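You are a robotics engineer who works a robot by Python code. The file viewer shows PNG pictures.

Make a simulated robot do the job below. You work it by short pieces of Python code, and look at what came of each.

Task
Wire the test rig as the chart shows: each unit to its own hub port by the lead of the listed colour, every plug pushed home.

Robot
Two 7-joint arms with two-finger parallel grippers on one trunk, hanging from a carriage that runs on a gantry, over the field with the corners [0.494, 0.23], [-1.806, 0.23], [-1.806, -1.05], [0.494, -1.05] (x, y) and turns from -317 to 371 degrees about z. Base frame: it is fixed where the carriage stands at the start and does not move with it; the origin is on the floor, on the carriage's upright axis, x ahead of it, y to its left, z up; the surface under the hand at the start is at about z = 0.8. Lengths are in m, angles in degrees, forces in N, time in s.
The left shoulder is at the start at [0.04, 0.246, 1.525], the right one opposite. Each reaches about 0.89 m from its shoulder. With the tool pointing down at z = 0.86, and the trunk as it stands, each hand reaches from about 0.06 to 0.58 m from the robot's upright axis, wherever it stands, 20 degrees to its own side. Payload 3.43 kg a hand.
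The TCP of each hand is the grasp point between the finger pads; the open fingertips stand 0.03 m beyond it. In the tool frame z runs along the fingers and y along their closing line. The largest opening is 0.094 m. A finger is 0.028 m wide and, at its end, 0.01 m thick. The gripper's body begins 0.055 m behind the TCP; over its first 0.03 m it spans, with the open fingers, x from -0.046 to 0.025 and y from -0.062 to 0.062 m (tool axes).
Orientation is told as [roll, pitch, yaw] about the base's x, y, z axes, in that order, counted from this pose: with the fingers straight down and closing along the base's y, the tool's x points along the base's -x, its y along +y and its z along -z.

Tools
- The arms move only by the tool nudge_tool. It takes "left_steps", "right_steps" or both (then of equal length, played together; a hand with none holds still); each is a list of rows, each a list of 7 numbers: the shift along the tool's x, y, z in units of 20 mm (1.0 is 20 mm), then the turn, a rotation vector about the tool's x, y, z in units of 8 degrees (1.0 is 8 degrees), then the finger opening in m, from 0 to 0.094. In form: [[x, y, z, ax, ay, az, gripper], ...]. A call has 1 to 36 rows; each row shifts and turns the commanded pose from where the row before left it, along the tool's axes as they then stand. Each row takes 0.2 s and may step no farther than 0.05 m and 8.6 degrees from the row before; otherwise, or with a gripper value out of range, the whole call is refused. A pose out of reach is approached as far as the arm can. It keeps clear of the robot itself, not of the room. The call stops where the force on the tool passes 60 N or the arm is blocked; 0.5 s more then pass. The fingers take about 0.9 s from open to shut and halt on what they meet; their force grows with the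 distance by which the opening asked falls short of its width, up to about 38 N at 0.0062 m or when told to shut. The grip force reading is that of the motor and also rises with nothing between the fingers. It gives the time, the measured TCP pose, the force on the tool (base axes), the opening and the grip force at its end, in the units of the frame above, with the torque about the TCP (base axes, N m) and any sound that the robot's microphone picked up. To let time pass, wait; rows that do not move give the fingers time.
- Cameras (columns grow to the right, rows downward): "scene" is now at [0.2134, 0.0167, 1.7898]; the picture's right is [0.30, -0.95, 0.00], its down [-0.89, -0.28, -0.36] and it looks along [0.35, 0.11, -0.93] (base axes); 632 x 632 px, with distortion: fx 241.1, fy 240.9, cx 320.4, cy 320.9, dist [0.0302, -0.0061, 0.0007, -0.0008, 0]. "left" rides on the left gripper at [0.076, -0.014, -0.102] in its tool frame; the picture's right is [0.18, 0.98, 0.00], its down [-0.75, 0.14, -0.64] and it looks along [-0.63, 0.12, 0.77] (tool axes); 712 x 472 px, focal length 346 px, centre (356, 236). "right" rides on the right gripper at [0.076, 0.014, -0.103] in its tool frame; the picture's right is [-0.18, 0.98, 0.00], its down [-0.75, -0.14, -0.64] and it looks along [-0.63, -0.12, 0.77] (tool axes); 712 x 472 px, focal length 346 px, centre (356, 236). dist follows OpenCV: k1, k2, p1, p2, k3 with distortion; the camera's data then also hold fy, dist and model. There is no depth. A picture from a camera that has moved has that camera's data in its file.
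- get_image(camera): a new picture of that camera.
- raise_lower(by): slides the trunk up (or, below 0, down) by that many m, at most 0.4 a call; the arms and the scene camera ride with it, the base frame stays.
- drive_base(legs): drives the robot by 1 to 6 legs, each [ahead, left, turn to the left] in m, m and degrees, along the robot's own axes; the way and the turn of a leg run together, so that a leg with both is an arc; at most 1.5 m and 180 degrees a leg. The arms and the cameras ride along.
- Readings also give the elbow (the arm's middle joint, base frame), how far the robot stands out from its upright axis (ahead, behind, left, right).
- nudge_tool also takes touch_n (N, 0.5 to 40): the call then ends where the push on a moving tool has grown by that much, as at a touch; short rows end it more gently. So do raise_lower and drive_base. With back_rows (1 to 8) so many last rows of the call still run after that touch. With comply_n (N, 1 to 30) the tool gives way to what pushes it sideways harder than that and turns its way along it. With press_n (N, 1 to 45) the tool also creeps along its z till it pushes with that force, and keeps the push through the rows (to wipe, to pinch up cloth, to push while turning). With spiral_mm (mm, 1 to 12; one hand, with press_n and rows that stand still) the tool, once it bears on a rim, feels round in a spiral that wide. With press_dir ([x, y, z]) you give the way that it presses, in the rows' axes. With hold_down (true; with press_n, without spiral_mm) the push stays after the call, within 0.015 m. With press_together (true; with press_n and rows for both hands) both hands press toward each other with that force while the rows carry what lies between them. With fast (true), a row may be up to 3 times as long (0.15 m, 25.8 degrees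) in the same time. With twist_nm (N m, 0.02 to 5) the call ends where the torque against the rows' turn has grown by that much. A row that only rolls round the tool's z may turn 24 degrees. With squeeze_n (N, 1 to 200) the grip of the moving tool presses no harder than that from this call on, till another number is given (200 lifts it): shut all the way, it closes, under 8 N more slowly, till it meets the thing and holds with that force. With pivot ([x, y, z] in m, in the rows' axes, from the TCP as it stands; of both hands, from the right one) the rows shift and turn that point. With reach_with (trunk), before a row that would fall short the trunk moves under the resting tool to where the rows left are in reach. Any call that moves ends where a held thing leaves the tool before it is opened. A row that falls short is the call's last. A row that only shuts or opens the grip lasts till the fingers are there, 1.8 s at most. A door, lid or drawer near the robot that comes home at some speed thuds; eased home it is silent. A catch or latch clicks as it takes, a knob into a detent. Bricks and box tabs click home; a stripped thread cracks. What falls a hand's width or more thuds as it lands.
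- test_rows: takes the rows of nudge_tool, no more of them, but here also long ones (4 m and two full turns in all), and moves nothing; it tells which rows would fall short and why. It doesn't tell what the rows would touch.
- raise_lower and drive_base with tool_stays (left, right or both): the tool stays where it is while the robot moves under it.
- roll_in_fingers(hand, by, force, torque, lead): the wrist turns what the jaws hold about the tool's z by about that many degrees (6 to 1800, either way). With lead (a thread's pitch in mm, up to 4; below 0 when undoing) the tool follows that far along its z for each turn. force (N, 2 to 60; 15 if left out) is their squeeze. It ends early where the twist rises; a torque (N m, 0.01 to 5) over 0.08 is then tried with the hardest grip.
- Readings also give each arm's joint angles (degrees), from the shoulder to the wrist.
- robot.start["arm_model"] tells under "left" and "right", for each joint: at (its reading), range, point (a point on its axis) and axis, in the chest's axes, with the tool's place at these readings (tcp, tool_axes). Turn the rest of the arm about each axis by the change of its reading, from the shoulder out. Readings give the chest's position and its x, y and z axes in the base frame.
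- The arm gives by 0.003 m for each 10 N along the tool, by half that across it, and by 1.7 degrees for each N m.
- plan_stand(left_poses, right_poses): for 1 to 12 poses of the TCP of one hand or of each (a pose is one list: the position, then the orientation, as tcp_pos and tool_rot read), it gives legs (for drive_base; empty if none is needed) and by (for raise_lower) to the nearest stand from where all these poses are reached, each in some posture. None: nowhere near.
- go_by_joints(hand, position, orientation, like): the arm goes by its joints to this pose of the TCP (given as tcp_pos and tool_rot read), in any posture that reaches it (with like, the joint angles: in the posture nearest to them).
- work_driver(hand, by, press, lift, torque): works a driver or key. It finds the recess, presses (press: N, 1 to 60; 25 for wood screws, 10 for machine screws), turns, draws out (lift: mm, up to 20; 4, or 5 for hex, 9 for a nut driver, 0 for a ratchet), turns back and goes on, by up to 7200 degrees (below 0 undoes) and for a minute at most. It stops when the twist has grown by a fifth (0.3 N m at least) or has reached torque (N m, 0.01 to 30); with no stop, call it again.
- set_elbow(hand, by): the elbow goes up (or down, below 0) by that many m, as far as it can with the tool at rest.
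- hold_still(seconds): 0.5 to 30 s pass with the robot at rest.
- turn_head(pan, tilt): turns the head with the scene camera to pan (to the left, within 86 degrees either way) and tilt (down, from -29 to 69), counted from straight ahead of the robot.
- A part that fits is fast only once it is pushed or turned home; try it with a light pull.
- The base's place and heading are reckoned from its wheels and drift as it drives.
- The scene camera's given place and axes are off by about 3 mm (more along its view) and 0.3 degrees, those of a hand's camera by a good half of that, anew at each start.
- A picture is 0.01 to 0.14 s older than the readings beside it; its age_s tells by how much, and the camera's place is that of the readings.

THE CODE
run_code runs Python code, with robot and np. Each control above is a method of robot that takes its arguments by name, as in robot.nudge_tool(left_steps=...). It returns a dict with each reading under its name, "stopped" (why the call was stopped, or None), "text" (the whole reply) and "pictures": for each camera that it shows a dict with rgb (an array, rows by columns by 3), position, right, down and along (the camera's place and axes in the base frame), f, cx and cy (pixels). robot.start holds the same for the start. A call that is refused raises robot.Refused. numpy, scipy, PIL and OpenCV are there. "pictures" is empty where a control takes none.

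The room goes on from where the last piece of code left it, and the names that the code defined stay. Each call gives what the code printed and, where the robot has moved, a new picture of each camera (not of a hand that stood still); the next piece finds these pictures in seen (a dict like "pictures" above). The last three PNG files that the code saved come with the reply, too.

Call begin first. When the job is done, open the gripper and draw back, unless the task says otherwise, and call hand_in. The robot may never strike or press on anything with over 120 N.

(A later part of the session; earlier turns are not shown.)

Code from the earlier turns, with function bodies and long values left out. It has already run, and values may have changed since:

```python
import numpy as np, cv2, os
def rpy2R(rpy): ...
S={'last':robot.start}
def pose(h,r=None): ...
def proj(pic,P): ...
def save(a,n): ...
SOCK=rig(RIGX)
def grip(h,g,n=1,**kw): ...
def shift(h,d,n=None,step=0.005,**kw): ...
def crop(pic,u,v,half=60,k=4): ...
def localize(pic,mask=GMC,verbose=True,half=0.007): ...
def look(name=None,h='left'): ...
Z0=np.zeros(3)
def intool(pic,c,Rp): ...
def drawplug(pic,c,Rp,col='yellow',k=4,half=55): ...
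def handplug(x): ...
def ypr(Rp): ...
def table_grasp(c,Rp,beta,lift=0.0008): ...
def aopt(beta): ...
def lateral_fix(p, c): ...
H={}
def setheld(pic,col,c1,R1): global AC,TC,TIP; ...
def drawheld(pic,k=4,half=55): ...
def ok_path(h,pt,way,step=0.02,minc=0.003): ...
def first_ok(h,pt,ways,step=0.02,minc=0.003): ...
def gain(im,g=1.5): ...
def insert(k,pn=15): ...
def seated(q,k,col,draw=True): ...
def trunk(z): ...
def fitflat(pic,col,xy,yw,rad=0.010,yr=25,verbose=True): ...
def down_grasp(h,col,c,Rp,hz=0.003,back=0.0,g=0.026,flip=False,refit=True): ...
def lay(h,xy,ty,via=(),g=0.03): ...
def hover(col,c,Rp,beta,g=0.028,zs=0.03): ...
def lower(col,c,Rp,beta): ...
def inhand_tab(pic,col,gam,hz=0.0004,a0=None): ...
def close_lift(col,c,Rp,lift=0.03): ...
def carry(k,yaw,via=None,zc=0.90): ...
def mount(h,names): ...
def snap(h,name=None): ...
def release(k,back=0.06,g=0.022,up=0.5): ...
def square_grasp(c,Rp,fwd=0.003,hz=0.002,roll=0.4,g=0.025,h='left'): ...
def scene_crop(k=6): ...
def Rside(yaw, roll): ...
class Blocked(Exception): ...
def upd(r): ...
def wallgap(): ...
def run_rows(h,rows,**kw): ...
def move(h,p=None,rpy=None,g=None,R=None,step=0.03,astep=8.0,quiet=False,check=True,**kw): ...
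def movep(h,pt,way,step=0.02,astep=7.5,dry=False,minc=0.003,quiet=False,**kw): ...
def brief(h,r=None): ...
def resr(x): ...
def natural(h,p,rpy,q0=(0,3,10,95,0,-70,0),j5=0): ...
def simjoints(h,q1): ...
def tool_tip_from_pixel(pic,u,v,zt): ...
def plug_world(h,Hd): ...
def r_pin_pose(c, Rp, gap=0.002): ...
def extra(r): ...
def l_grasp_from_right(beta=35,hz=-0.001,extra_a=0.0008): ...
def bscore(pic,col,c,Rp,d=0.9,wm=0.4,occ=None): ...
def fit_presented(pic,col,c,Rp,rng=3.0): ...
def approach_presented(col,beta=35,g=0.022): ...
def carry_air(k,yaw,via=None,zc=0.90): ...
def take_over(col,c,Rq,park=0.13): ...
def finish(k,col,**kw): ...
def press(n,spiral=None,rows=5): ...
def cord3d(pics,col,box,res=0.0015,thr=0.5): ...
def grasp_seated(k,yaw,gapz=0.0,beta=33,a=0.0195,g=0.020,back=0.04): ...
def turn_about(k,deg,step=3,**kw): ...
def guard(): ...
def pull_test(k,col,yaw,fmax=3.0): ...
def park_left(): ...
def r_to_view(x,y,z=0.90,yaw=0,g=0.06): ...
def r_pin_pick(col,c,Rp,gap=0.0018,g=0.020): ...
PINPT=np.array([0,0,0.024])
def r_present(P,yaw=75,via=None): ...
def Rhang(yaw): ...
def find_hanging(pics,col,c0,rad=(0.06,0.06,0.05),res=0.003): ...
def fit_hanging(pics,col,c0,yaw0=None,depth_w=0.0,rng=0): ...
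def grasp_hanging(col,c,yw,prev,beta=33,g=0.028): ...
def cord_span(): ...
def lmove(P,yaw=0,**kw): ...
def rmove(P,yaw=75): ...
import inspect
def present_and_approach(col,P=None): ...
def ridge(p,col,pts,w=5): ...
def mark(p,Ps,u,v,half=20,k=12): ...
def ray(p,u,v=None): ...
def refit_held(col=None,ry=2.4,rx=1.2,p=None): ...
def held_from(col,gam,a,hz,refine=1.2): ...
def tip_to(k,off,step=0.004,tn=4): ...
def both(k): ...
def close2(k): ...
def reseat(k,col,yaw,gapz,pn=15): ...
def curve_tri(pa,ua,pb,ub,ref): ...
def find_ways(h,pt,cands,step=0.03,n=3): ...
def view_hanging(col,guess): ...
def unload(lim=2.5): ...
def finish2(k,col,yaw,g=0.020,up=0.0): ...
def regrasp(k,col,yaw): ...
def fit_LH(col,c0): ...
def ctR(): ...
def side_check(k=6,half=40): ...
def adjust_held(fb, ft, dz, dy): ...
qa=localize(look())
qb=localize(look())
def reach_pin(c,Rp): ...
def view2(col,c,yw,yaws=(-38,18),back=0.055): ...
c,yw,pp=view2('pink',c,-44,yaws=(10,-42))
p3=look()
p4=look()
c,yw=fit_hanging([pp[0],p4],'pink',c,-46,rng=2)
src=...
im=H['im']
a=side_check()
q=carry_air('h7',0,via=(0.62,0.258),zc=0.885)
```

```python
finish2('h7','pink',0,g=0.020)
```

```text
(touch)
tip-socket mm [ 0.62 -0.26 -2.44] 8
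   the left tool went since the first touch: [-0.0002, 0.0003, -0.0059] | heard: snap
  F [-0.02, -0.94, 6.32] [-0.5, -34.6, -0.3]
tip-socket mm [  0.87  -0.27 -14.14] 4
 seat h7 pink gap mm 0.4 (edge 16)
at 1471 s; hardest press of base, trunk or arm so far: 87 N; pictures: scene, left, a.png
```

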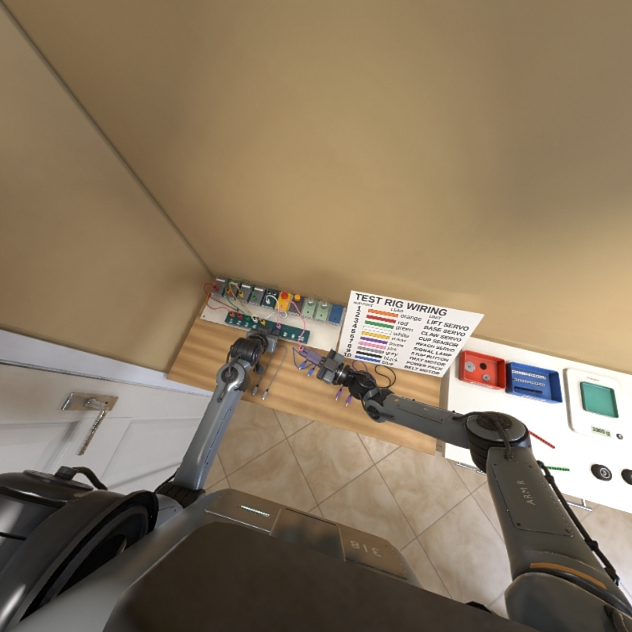

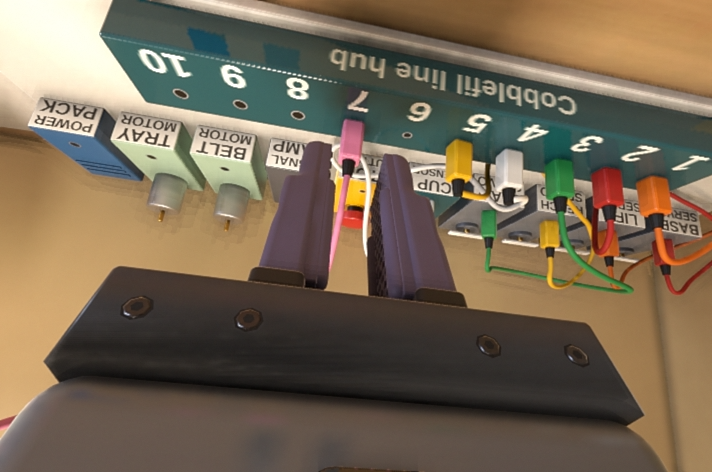

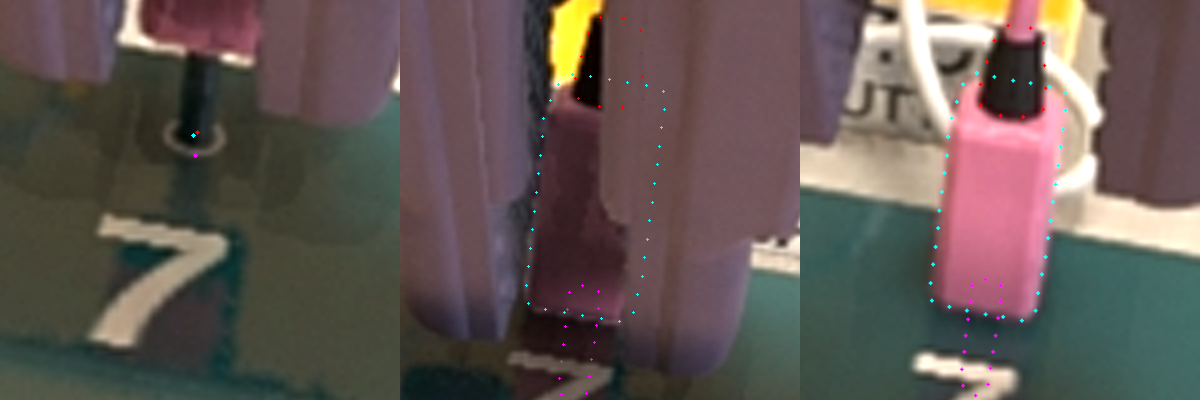

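```python
def back_off(P=(0.53,0.27,0.98)):
    tp,TR=pose('left');W=find_ways('left',Z0,[[(tp-TR[:,2]*0.03+[-0.02,0,0],TR),(np.array(P)+d,rpy2R([0,-35,yw]))] for d in([0,0,0],[0.02,0.02,0]) for yw in(-10,-20,0)],n=1)
    r=movep('left',Z0,W[0],step=0.015,touch_n=5)
    if r['stopped']: raise Blocked('touch')
back_off()
c,Rq=present_and_approach('pink',[0.57,0.14,0.94])
```

```text
[([0.574, 0.259, 0.935], [-1.0, -34.0, -0.0]), ([0.53, 0.27, 0.98], [0.0, -35.0, -10.0])]
L [0.5277, 0.2699, 0.978] [-0.1, -35.0, -9.9] F [-0.4, 0.6, -0.2] gap 0.0199 J [-32, 0, 12, 124, -30, -54, 12] wall 0.27
  path 0 ok
L [0.5316, 0.1508, 1.0183] [0.0, -35.0, -15.4] F [1.0, -0.4, -0.7] gap 0.0218 J [-30, 6, -18, 129, 11, -63, -10] wall 0.30
  presented fit [ 1.5  1.5  0.4 -1.6 -0. ] score 1.01
  in tool: centre [-3.9  2.4 64.2] gamma 35.2 side -0.0 corner A: a=45.8 hz=17.5
  presented fit [-0.2 -1.3  0.4 -0.7 -0.2] score 1.04
  in tool: centre [-4.  -0.3 47.2] gamma 35.0 side 0.1 corner A: a=31.8 hz=7.7
  presented fit [ 0.8  1.6  0.7 -0.4  0.1] score 0.87
  in tool: centre [-2.7 -0.  28.3] gamma 35.1 side 0.0 corner A: a=17.1 hz=-4.2
  residual mm [ 1.4 -0.1 -3.5]
  presented fit [-1.8  0.2  0.3 -0.6  0. ] score 0.99
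  in tool: centre [-6.7 -1.2 34.6] gamma 35.2 side 0.0 corner A: a=19.9 hz=2.6
at 1492 s; hardest press of base, trunk or arm so far: 87 N; pictures: scene, right, left, a.png
```

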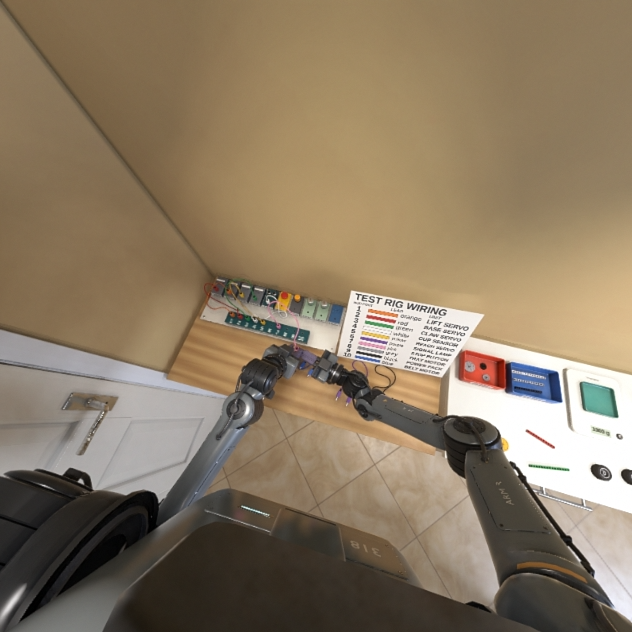

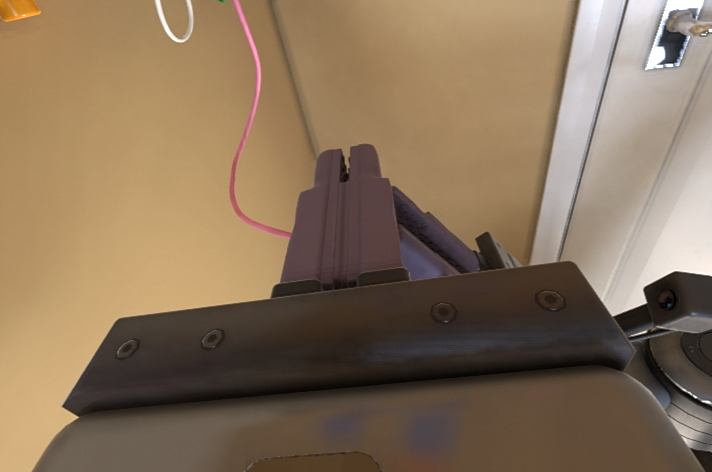

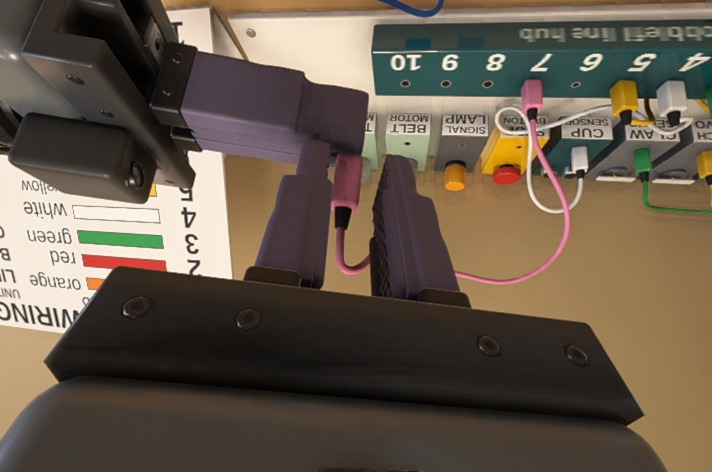

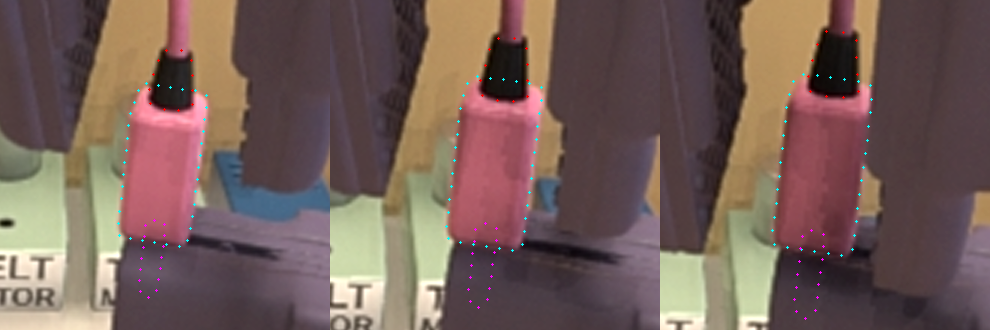

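```python
tp,TR=pose('left');shift('left',TR@[-0.0005,-0.0016,0.001],step=0.001,touch_n=3)
pl=look();c0,Rq0,_,_=l_grasp_from_right();c,Rq=fit_presented(pl,'pink',c0,Rq0);intool(pl,c,Rq);H['pres']=(pl,c,Rq)
grip('left',0,squeeze_n=10);g=S['last']['left_finger_gap'];print(g)
assert 0.0105<g<0.0125
take_over('pink',c,Rq,park=0.10);sa=side_check(k=5,half=48)
save(gain(np.hstack([sa,cv2.resize(H['im3'],(480,480))]),1.3),'a.png')
```

```text
presented fit [ 0.9  1.5  0.7 -2.7  0. ] score 0.97
  in tool: centre [-4.9  0.3 32.3] gamma 35.0 side -0.1 corner A: a=19.1 hz=-0.1
0.0115
L [0.5476, 0.1483, 0.9911] [0.0, -35.0, -15.4] F [-0.4, -0.2, -0.4] gap 0.0107 J [-28, 4, -16, 123, 7, -60, -8] wall 0.31
  refine [-0.  -0.2] score 1.09
  held pink tip [10.   0.1 53.6] gamma 35.0
  mm/px 0.14
at 1501 s; hardest press of base, trunk or arm so far: 87 N; pictures: scene, right, left, a.png
```

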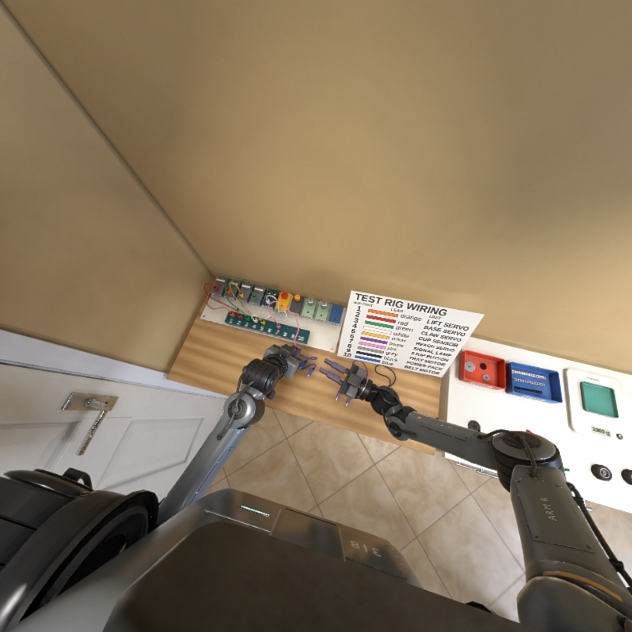

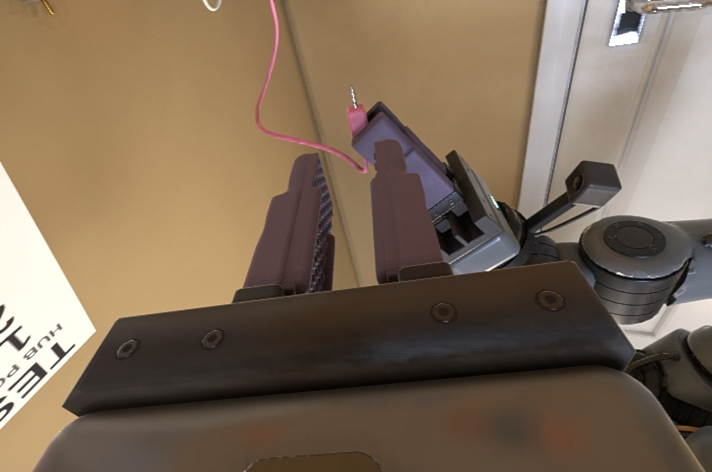

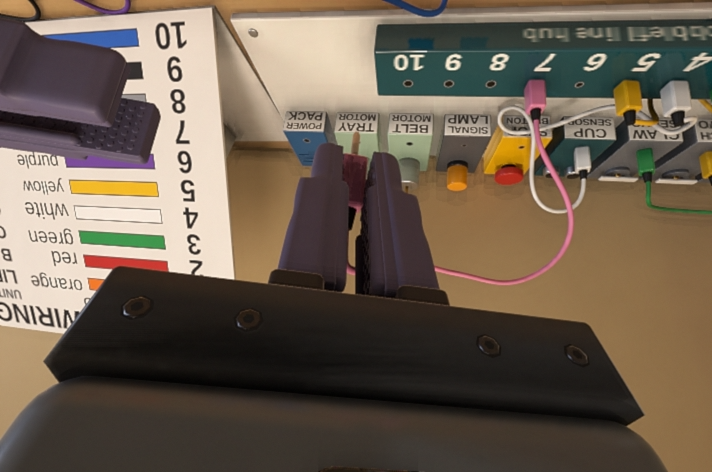

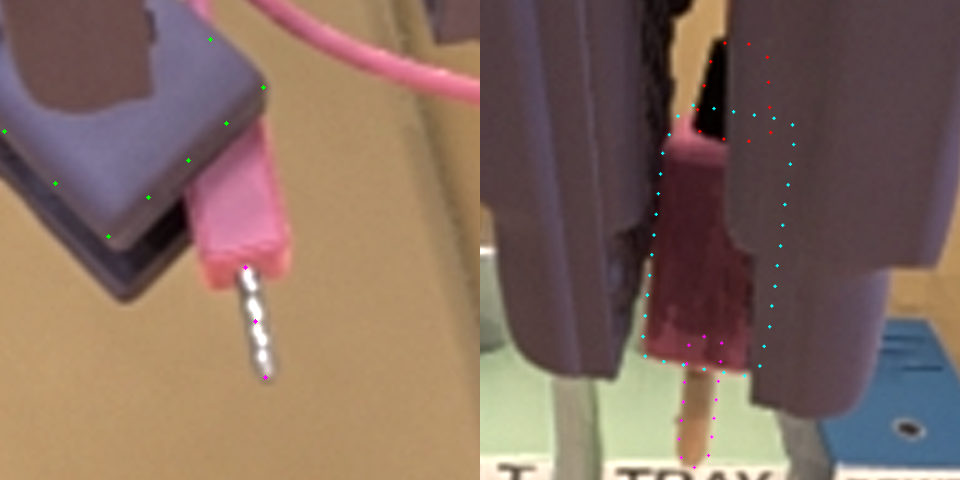

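```python
wa=ridge(qa,'white',[(1,1),(2,2)]) if False else None
s=SOCK['STOP']
def flip_uv(qq,X,Y,off=0):
    u,v=proj(qq,SOCK['STOP']+[-0.02,0,0.01])[0];return (int(u-100)+(600-(X-off))/3,int(v-100)+(600-Y)/3)
curve_tri(qa,[flip_uv(qa,X,Y) for X,Y in[(290,110),(297,180),(292,250),(290,320),(295,400)]],qb,[flip_uv(qb,X,Y,600) for X,Y in[(915,25),(933,80),(925,160),(900,230),(875,300),(858,380),(862,450),(890,500)]],'STOP')
lmove([0.64,0.20,0.95],10)
q=carry_air('STOP',15,via=(0.71,0.26),zc=0.925)
save(gain(H['im4'],1.2),'a.png')
```

```text
(336.3333333333333, 168.33333333333334) [-6.   8.4 50.5] 0.2
(334.0, 145.0) [-12.2   4.4  36.2] 0.2
(335.6666666666667, 121.66666666666667) [-19.4   3.2  22.3] 0.2
(336.3333333333333, 98.33333333333333) [-27.    1.3   9.3] 0.1
(334.6666666666667, 71.66666666666667) [-33.1  -2.4  -7.2] 0.2
  path 0 ok
L [0.7344, 0.273, 0.8957] [0.1, -35.2, 14.7] F [0.3, -0.1, 0.2] gap 0.0107 J [4, -4, 0, 79, 18, -47, -2] wall 0.32
  align STOP err [ 0.84 -0.6  -2.99] tilt [0.1 0. ] 2
  align STOP err [ 0.8  -0.58 -0.14] tilt [0.1 0.1] 2
 loc STOP:0.1 LAMP:0.2 BELT:0.1 d [ 0.4  0.3 -1.1] [ 0.04 -0.   -0.09]
  align STOP err [-0.01  0.24 -0.27] tilt [0.1 0.1] 3
at 1519 s; hardest press of base, trunk or arm so far: 87 N; pictures: scene, left, a.png
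```

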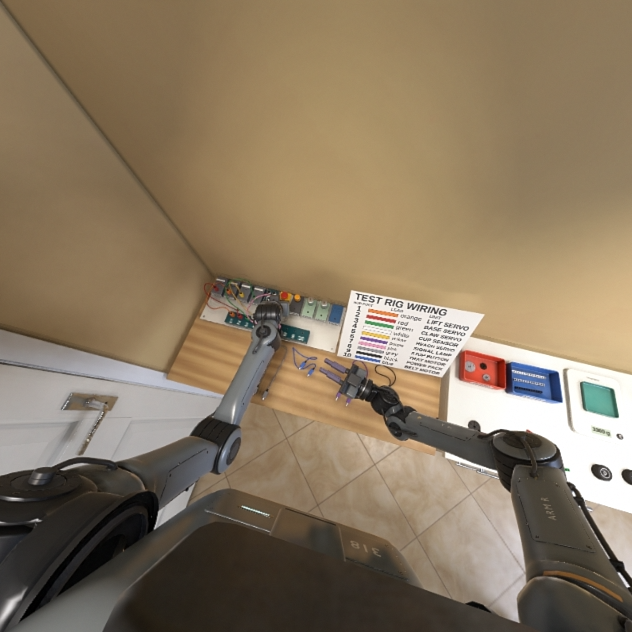

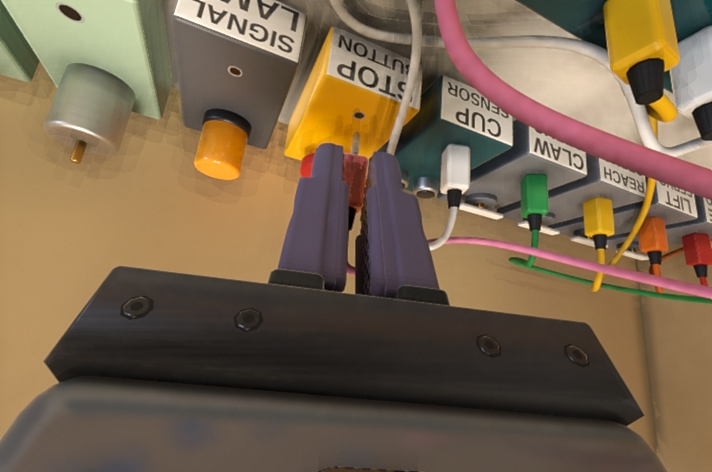

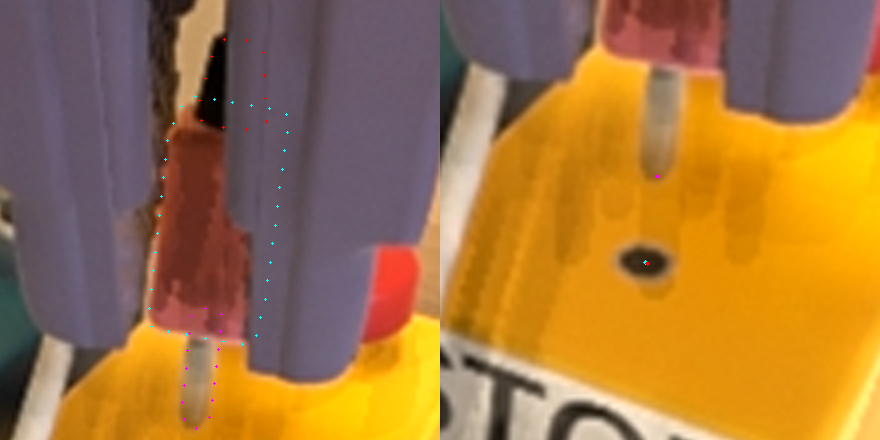

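```python
finish2('STOP','pink',15,up=0.4)
```

```text
(touch)
tip-socket mm [ 1.68 -0.65 -1.38] 3
   the left tool went since the first touch: [-0.0016, -0.0002, -0.0126] | heard: snap
  F [-2.17, -0.08, 6.84] [0.6, -36.1, 14.7]
tip-socket mm [  0.6   -0.14 -14.08] 2
 seat STOP pink gap mm 0.2 (edge 21)
at 1532 s; hardest press of base, trunk or arm so far: 87 N; pictures: scene, left, a.png
```

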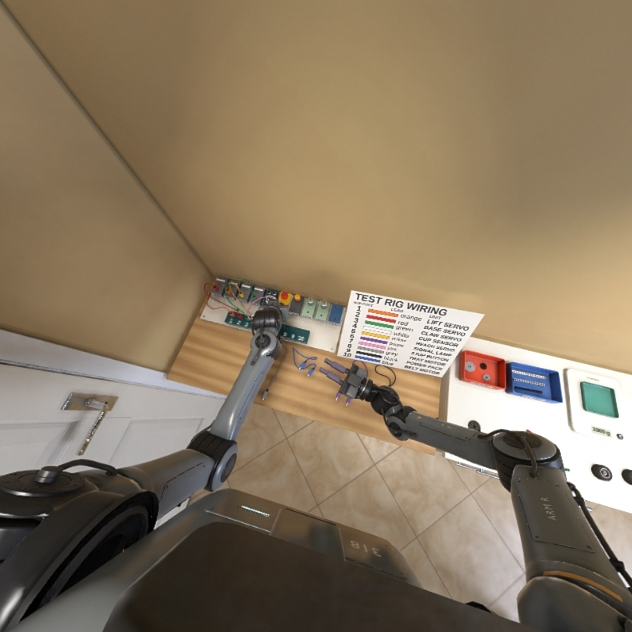

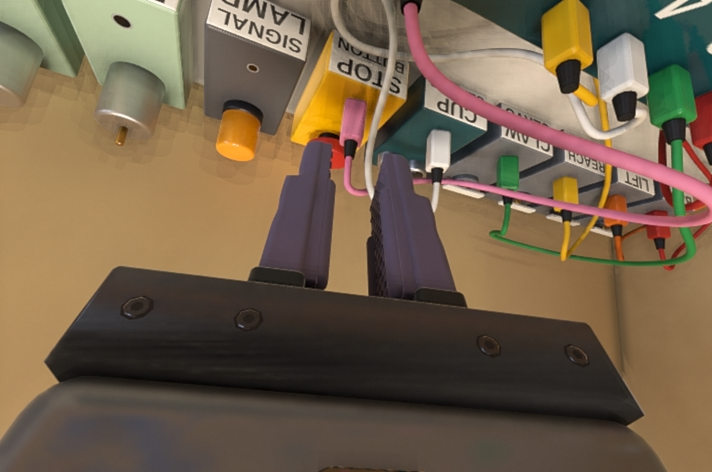

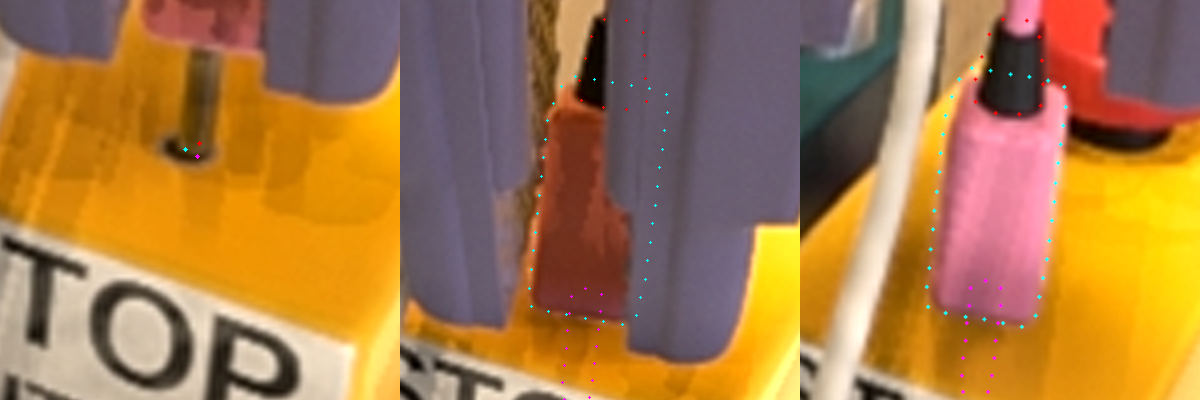

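```python
def leave_unit():
    tp,TR=pose('left');W=find_ways('left',Z0,[[(tp+[-0.025,0,0.04],TR),([x,y,0.99],rpy2R([0,-35,yw]))] for x,y in((0.60,0.33),(0.62,0.30)) for yw in(0,-10)],n=1);movep('left',Z0,W[0],touch_n=5)
leave_unit();qv=localize(look());save(gain(crop(qv,*proj(qv,SOCK['h6']+[0.02,0,0.01])[0],110,3),1.2),'b.png');park_left()
p=r_to_view(0.47,-0.055,0.90,g=0.07);c,Rp=fitflat(p,'purple',(0.476,-0.069),180,rad=0.015);print(reach_pin(c,Rp))
save(gain(np.hstack([crop(p,356,150,150,2),cv2.resize(drawplug(p,c,Rp,'purple',3,50),(600,600))]),1.1),'a.png')
```

```text
[([0.686, 0.264, 0.955], [1.0, -36.0, 15.0]), ([0.6, 0.33, 0.99], [0.0, -35.0, 0.0])]
L [0.5996, 0.3277, 0.9899] [0.3, -35.3, -0.1] F [0.5, -0.4, -0.4] gap 0.0199 J [-16, -11, 25, 116, -28, -62, 1] wall 0.26
 loc h6:0.0 d [ 0.3 -0.1  0.3] [-0.01 -0.03  0.  ]
  path 0 ok
L [0.5307, 0.4106, 0.9922] [0.0, -34.8, -0.1] F [0.0, -0.4, -1.0] gap 0.0199 J [-16, -8, 46, 117, -64, -56, 22] wall 0.15
  path 0 ok
R [0.4709, -0.0566, 0.8982] [0.1, -0.1, 0.3] F [-0.1, -0.2, 0.2] gap 0.0699 J [41, 23, -87, 96, -74, -46, 155] wall 0.15
  purple flat at [ 0.4769 -0.0695] yaw 168.8 score 1.26
(True, 'every row is in reach')
at 1546 s; hardest press of base, trunk or arm so far: 87 N; pictures: scene, right, left, b.png, a.png
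```

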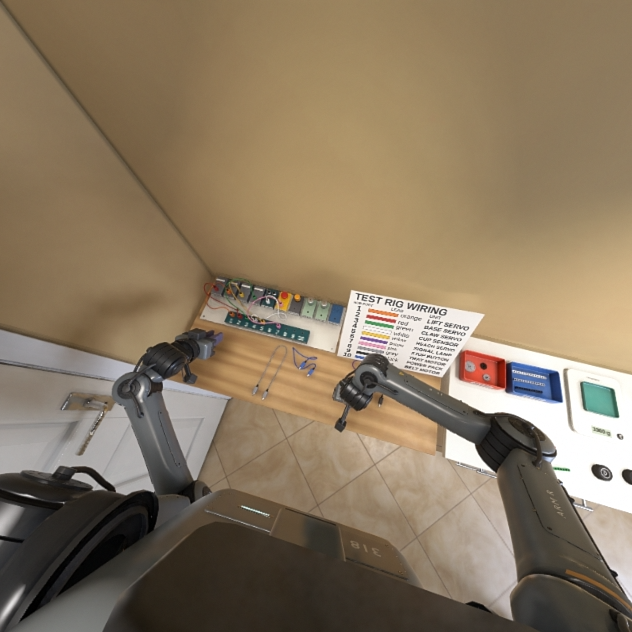

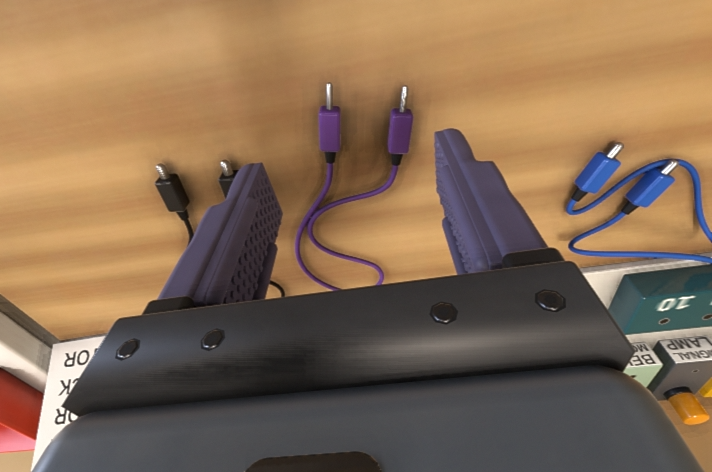

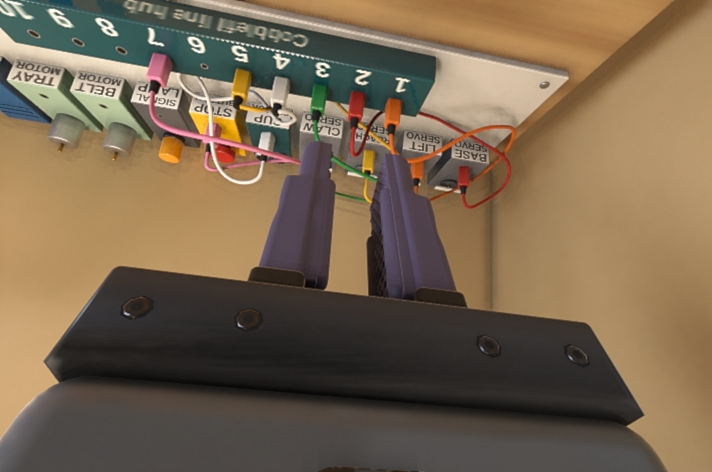

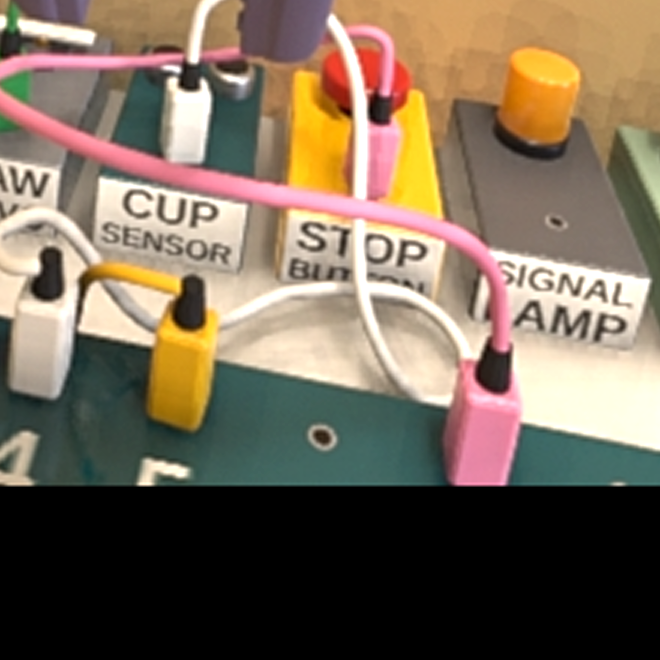

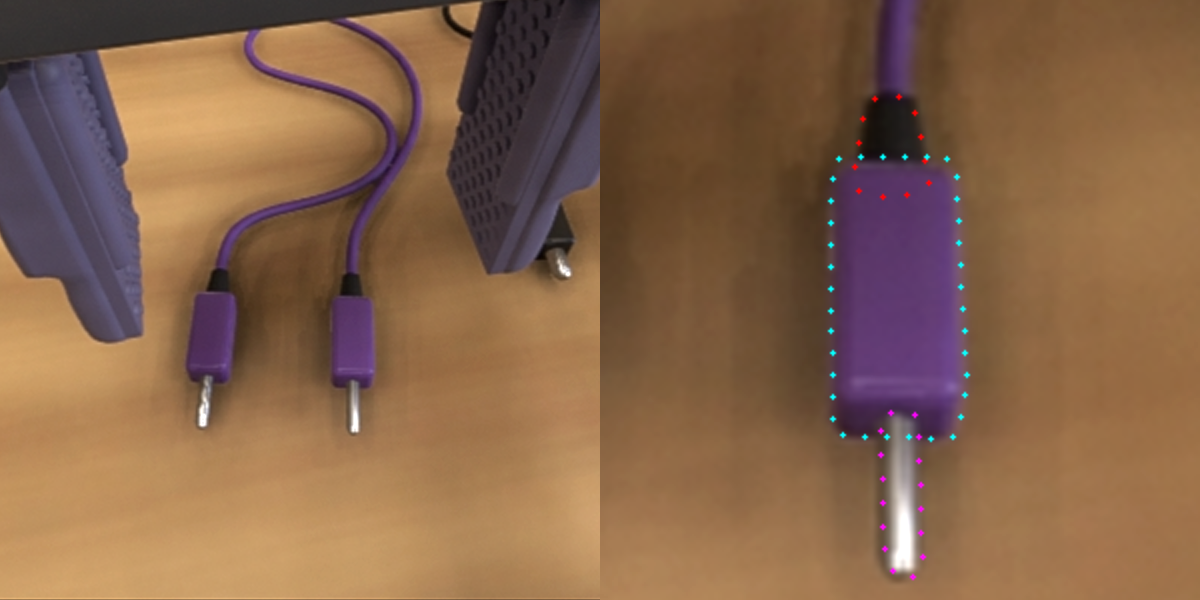

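```python
r_pin_pick('purple',c,Rp);shift('right',[0,0.0,0.05],step=0.01);save(gain(H['im'],1.3),'b.png')
W=find_ways('right',PINPT,[[([x,-0.04,1.0],rpy2R([0,pt1,yw1])),([x+0.01,-0.02,1.14],rpy2R([0,-60,60])),([0.535,0.03,1.18],Rside(75,0)),([0.545,0.19,1.18],Rside(75,0))] for x in(0.50,0.52,0.54) for pt1,yw1 in((-30,40),(-20,20),(0,30))],n=1)
r=movep('right',PINPT,W[0],step=0.012,astep=6,touch_n=4);print(r['stopped'])
rmove([0.545,0.19,1.17]);upd(robot.hold_still(seconds=4))
c,yw,pp=view_hanging('purple',[0.57,0.22,0.87])
```

```text
purple flat at [ 0.4759 -0.0704] yaw 163.7 score 0.76
  purple flat at [ 0.4737 -0.0727] yaw 157.0 score 0.56
  (touch)
  touch z 0.8308
  purple flat at [ 0.4762 -0.0697] yaw 168.2 score 0.61
  in right tool [-26.4   1.1  24. ]
  purple flat at [ 0.4744 -0.0687] yaw 167.5 score 0.62
  in right tool [-26.3   0.3  24. ]
R [0.4477, -0.0626, 0.832] [-0.1, 0.0, -16.5] F [0.6, 0.5, 0.5] gap 0.0019 J [33, 23, -88, 88, -60, -49, 156] wall 0.15
[([0.5, -0.04, 1.0], [0.0, -30.0, 40.0]), ([0.51, -0.02, 1.14], [0.0, -60.0, 60.0]), ([0.535, 0.03, 1.18], [75.0, -90.0, 0.0]), ([0.545, 0.19, 1.18], [75.0, -90.0, 0.0])]
R [0.5371, 0.1685, 1.1793] [55.7, -89.8, 19.2] F [-0.1, 0.5, -0.8] gap 0.0019 J [47, 27, -97, 111, 17, -4, 45] wall 0.15
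None
  coarse [0.567 0.22  0.901] 0.92
  hanging [0.5657 0.2202 0.9018] yaw -16 tilt [ 0.7 -0.3] score 0.80
at 1600 s; hardest press of base, trunk or arm so far: 87 N; pictures: scene, right, left, b.png, a.png
```

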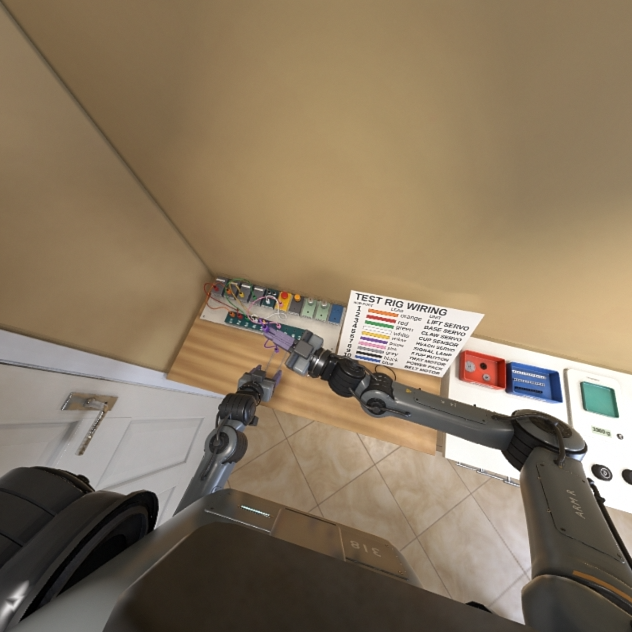

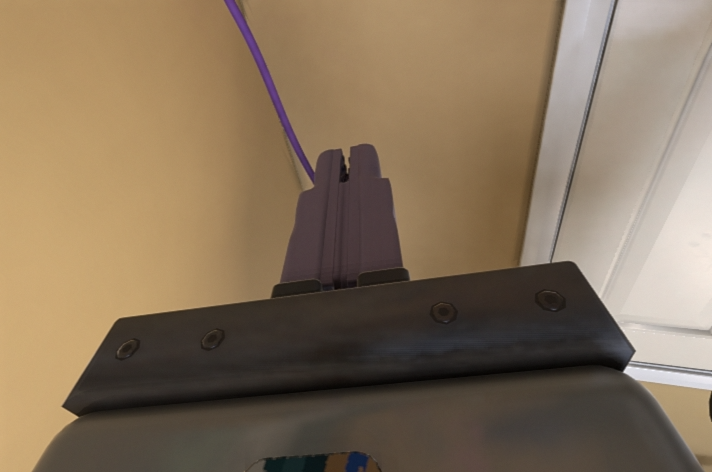

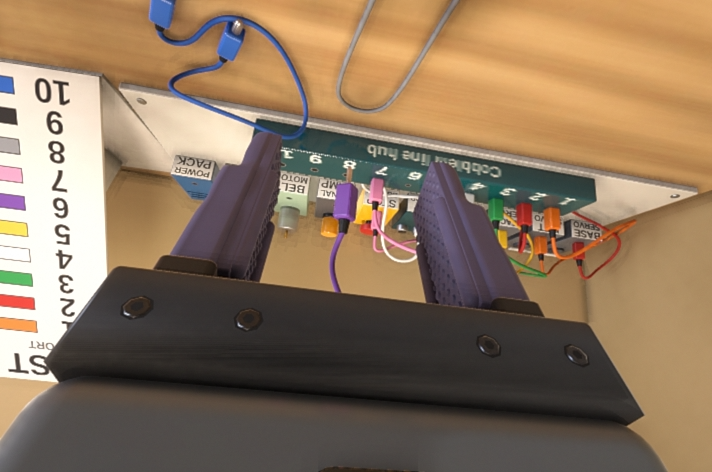

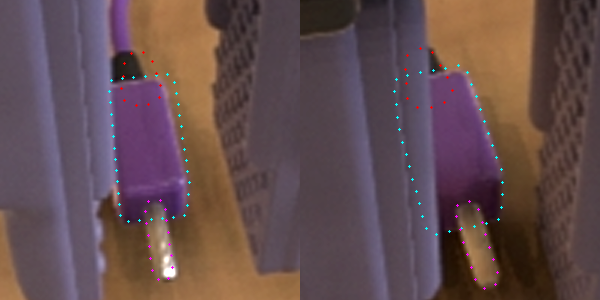

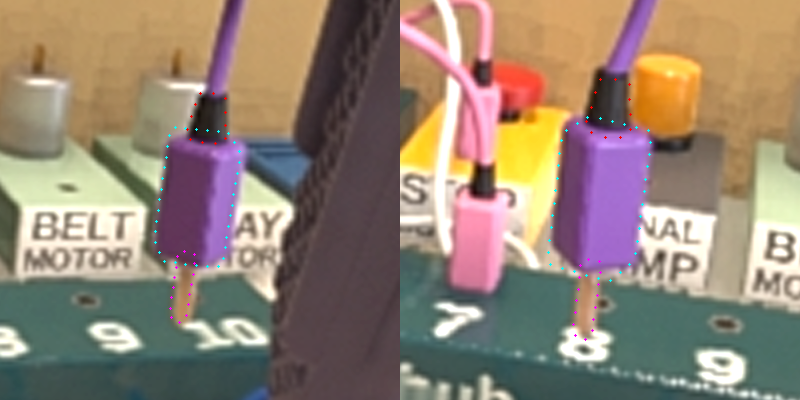

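```python
rmove([0.545,0.19,1.16]);upd(robot.hold_still(seconds=2));c=c-[0,0,0.01]
c,yw,pp=view2('purple',c,18,yaws=(-35,18))
```

```text
coarse [0.56  0.222 0.896] 0.80
  hanging [0.5613 0.222  0.8964] yaw 23 tilt [-0.8 -0.4] score 0.50
at 1612 s; hardest press of base, trunk or arm so far: 87 N; pictures: scene, right, left, a.png
```

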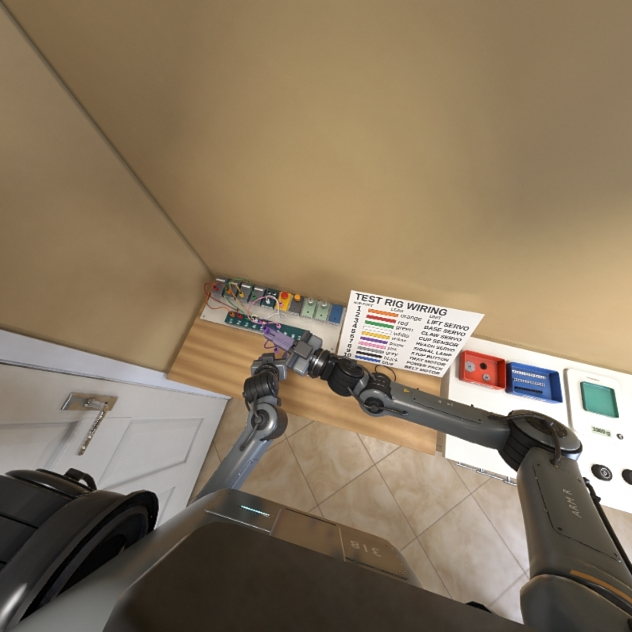

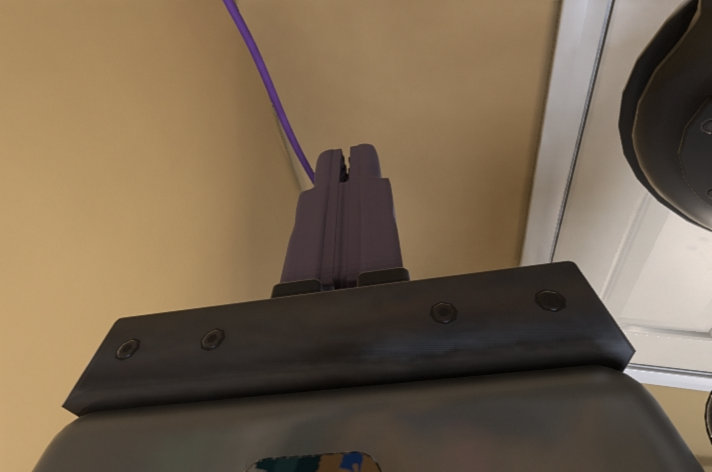

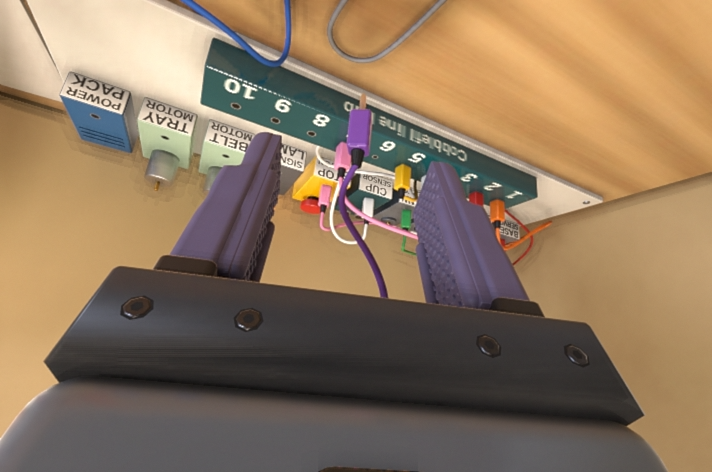

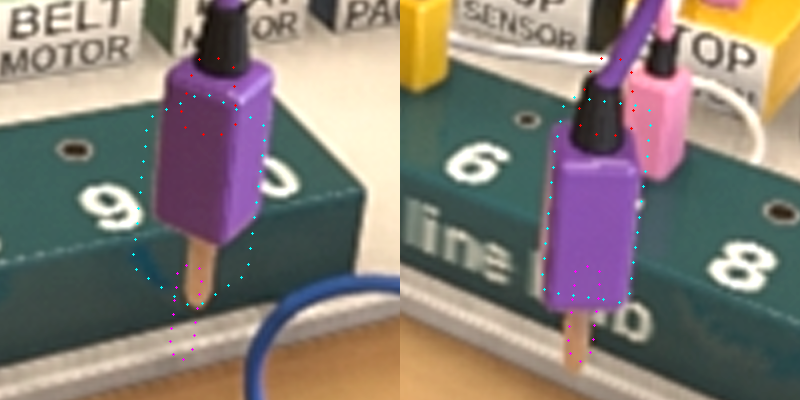

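```python
ps=[]
for i in range(4):
    ps.append(look());print(np.round(ps[-1]['tcp'][0],4),np.round(pose('right')[0],4),S['last']['chest position'])
print(np.round(pp[0]['tcp'][0],4),np.round(pp[1]['tcp'][0],4),pp[0]['position'],pp[1]['position'])
save(gain(np.hstack([drawplug(p,c,Rhang(yw),'purple',3,50) for p in ps]),1.1),'a.png')
```

```text
[0.5188 0.2042 0.9607] [0.5396 0.1674 1.1597] [0.1838, 0.007, 1.4613]
[0.5188 0.2042 0.9607] [0.5396 0.1674 1.1597] [0.1838, 0.007, 1.4613]
[0.5188 0.2042 0.9607] [0.5396 0.1674 1.1597] [0.1838, 0.007, 1.4613]
[0.5188 0.2042 0.9607] [0.5396 0.1674 1.1597] [0.1838, 0.007, 1.4613]
[0.5232 0.247  0.9618] [0.5188 0.2042 0.9607] [0.41978417 0.30384541 1.00445363] [0.41150671 0.15520158 1.00345244]
at 1614 s; hardest press of base, trunk or arm so far: 87 N; pictures: scene, a.png
```

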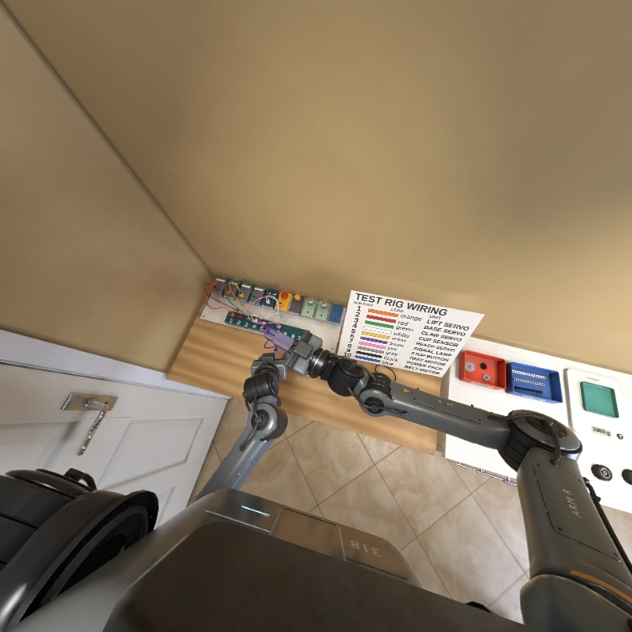

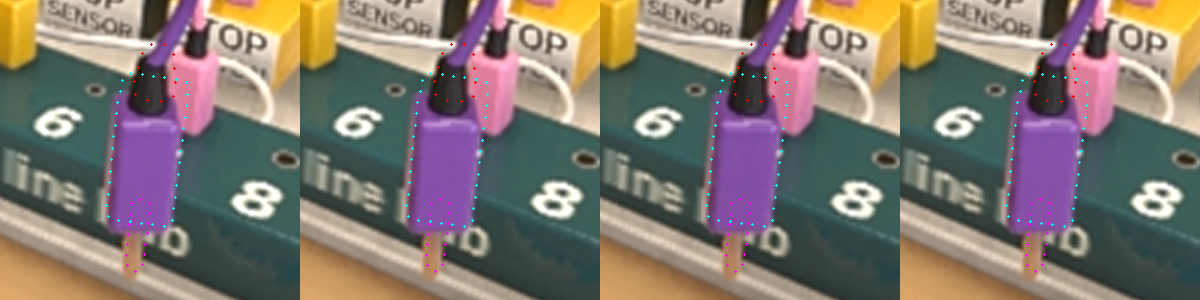

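```python
c,yw,pp=view2('purple',c-[0,0,0.003],20,yaws=(-35,18))
```

```text
coarse [0.563 0.225 0.888] 1.07
  hanging [0.5633 0.2247 0.8905] yaw 29 tilt [ 0.3 -0.3] score 0.82
at 1623 s; hardest press of base, trunk or arm so far: 87 N; pictures: scene, left, a.png
```

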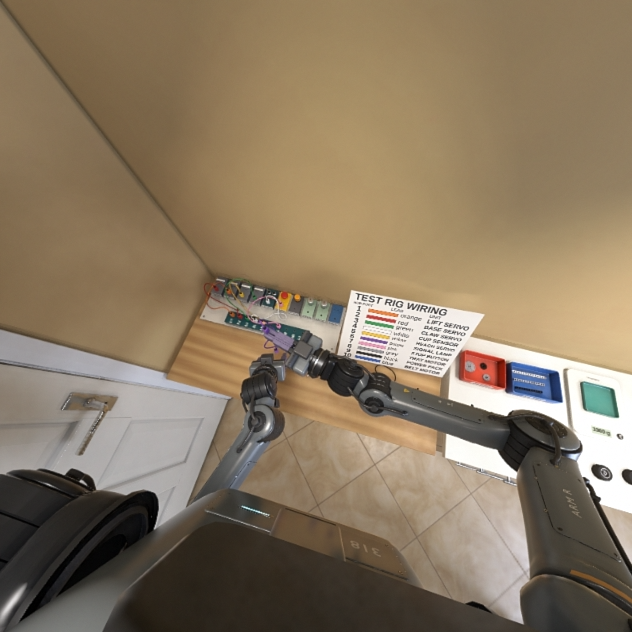

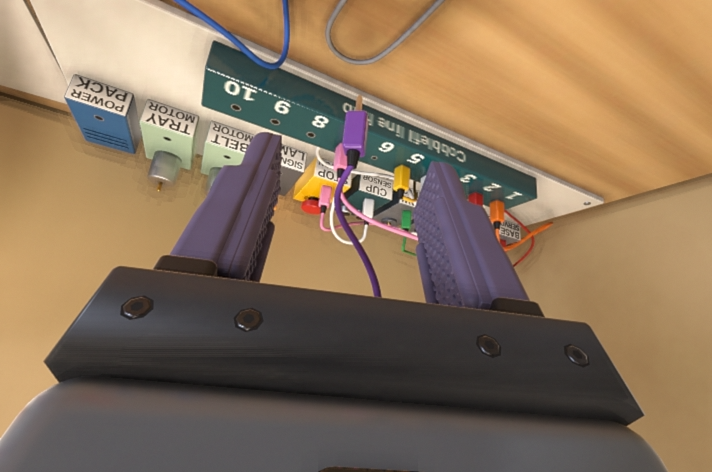

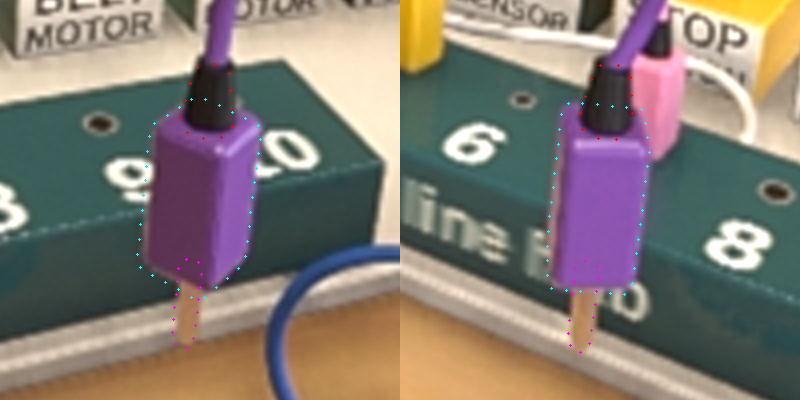

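```python
grasp_hanging('purple',c,22,pp);im=H['im']
lmove([0.58,0.24,0.89],10);rmove([0.545,0.16,1.12]);lmove([0.595,0.29,0.935],0);print(cord_span())
rmove([0.555,0.15,1.04]);rmove([0.565,0.15,0.97]);a=side_check();q=look()
save(gain(np.hstack([a,cv2.resize(drawheld(q,4,55),(480,480))]),1.3),'a.png');save(gain(im,1.1),'b.png')
```

```text
hanging [0.5643 0.2242 0.8897] yaw 28 tilt [-1. -1.] score 0.81
  hanging [0.5651 0.2248 0.8907] yaw 25 tilt [-2. -2.] score 0.91
  hanging [0.5656 0.2246 0.8905] yaw 26 tilt [-1.8 -1.3] score 0.81
  hanging [0.5656 0.2257 0.8908] yaw 26 tilt [-1.7 -1.2] score 0.91
  in tool: centre [-5.2  0.2 31.7] gamma 33.1 side -0.1 corner A: a=18.2 hz=-0.4
L [0.5459, 0.2169, 0.9162] [0.3, -33.1, 21.9] F [0.1, 0.2, -0.1] gap 0.0105 J [-24, -5, -16, 108, 44, -46, -10] wall 0.32
  refine [0.2 0.2] score 1.06
  held purple tip [ 9.  -0.3 53.7] gamma 33.1
0.2332666826139195
  mm/px 0.13
at 1649 s; hardest press of base, trunk or arm so far: 87 N; pictures: scene, right, left, a.png, b.png
```

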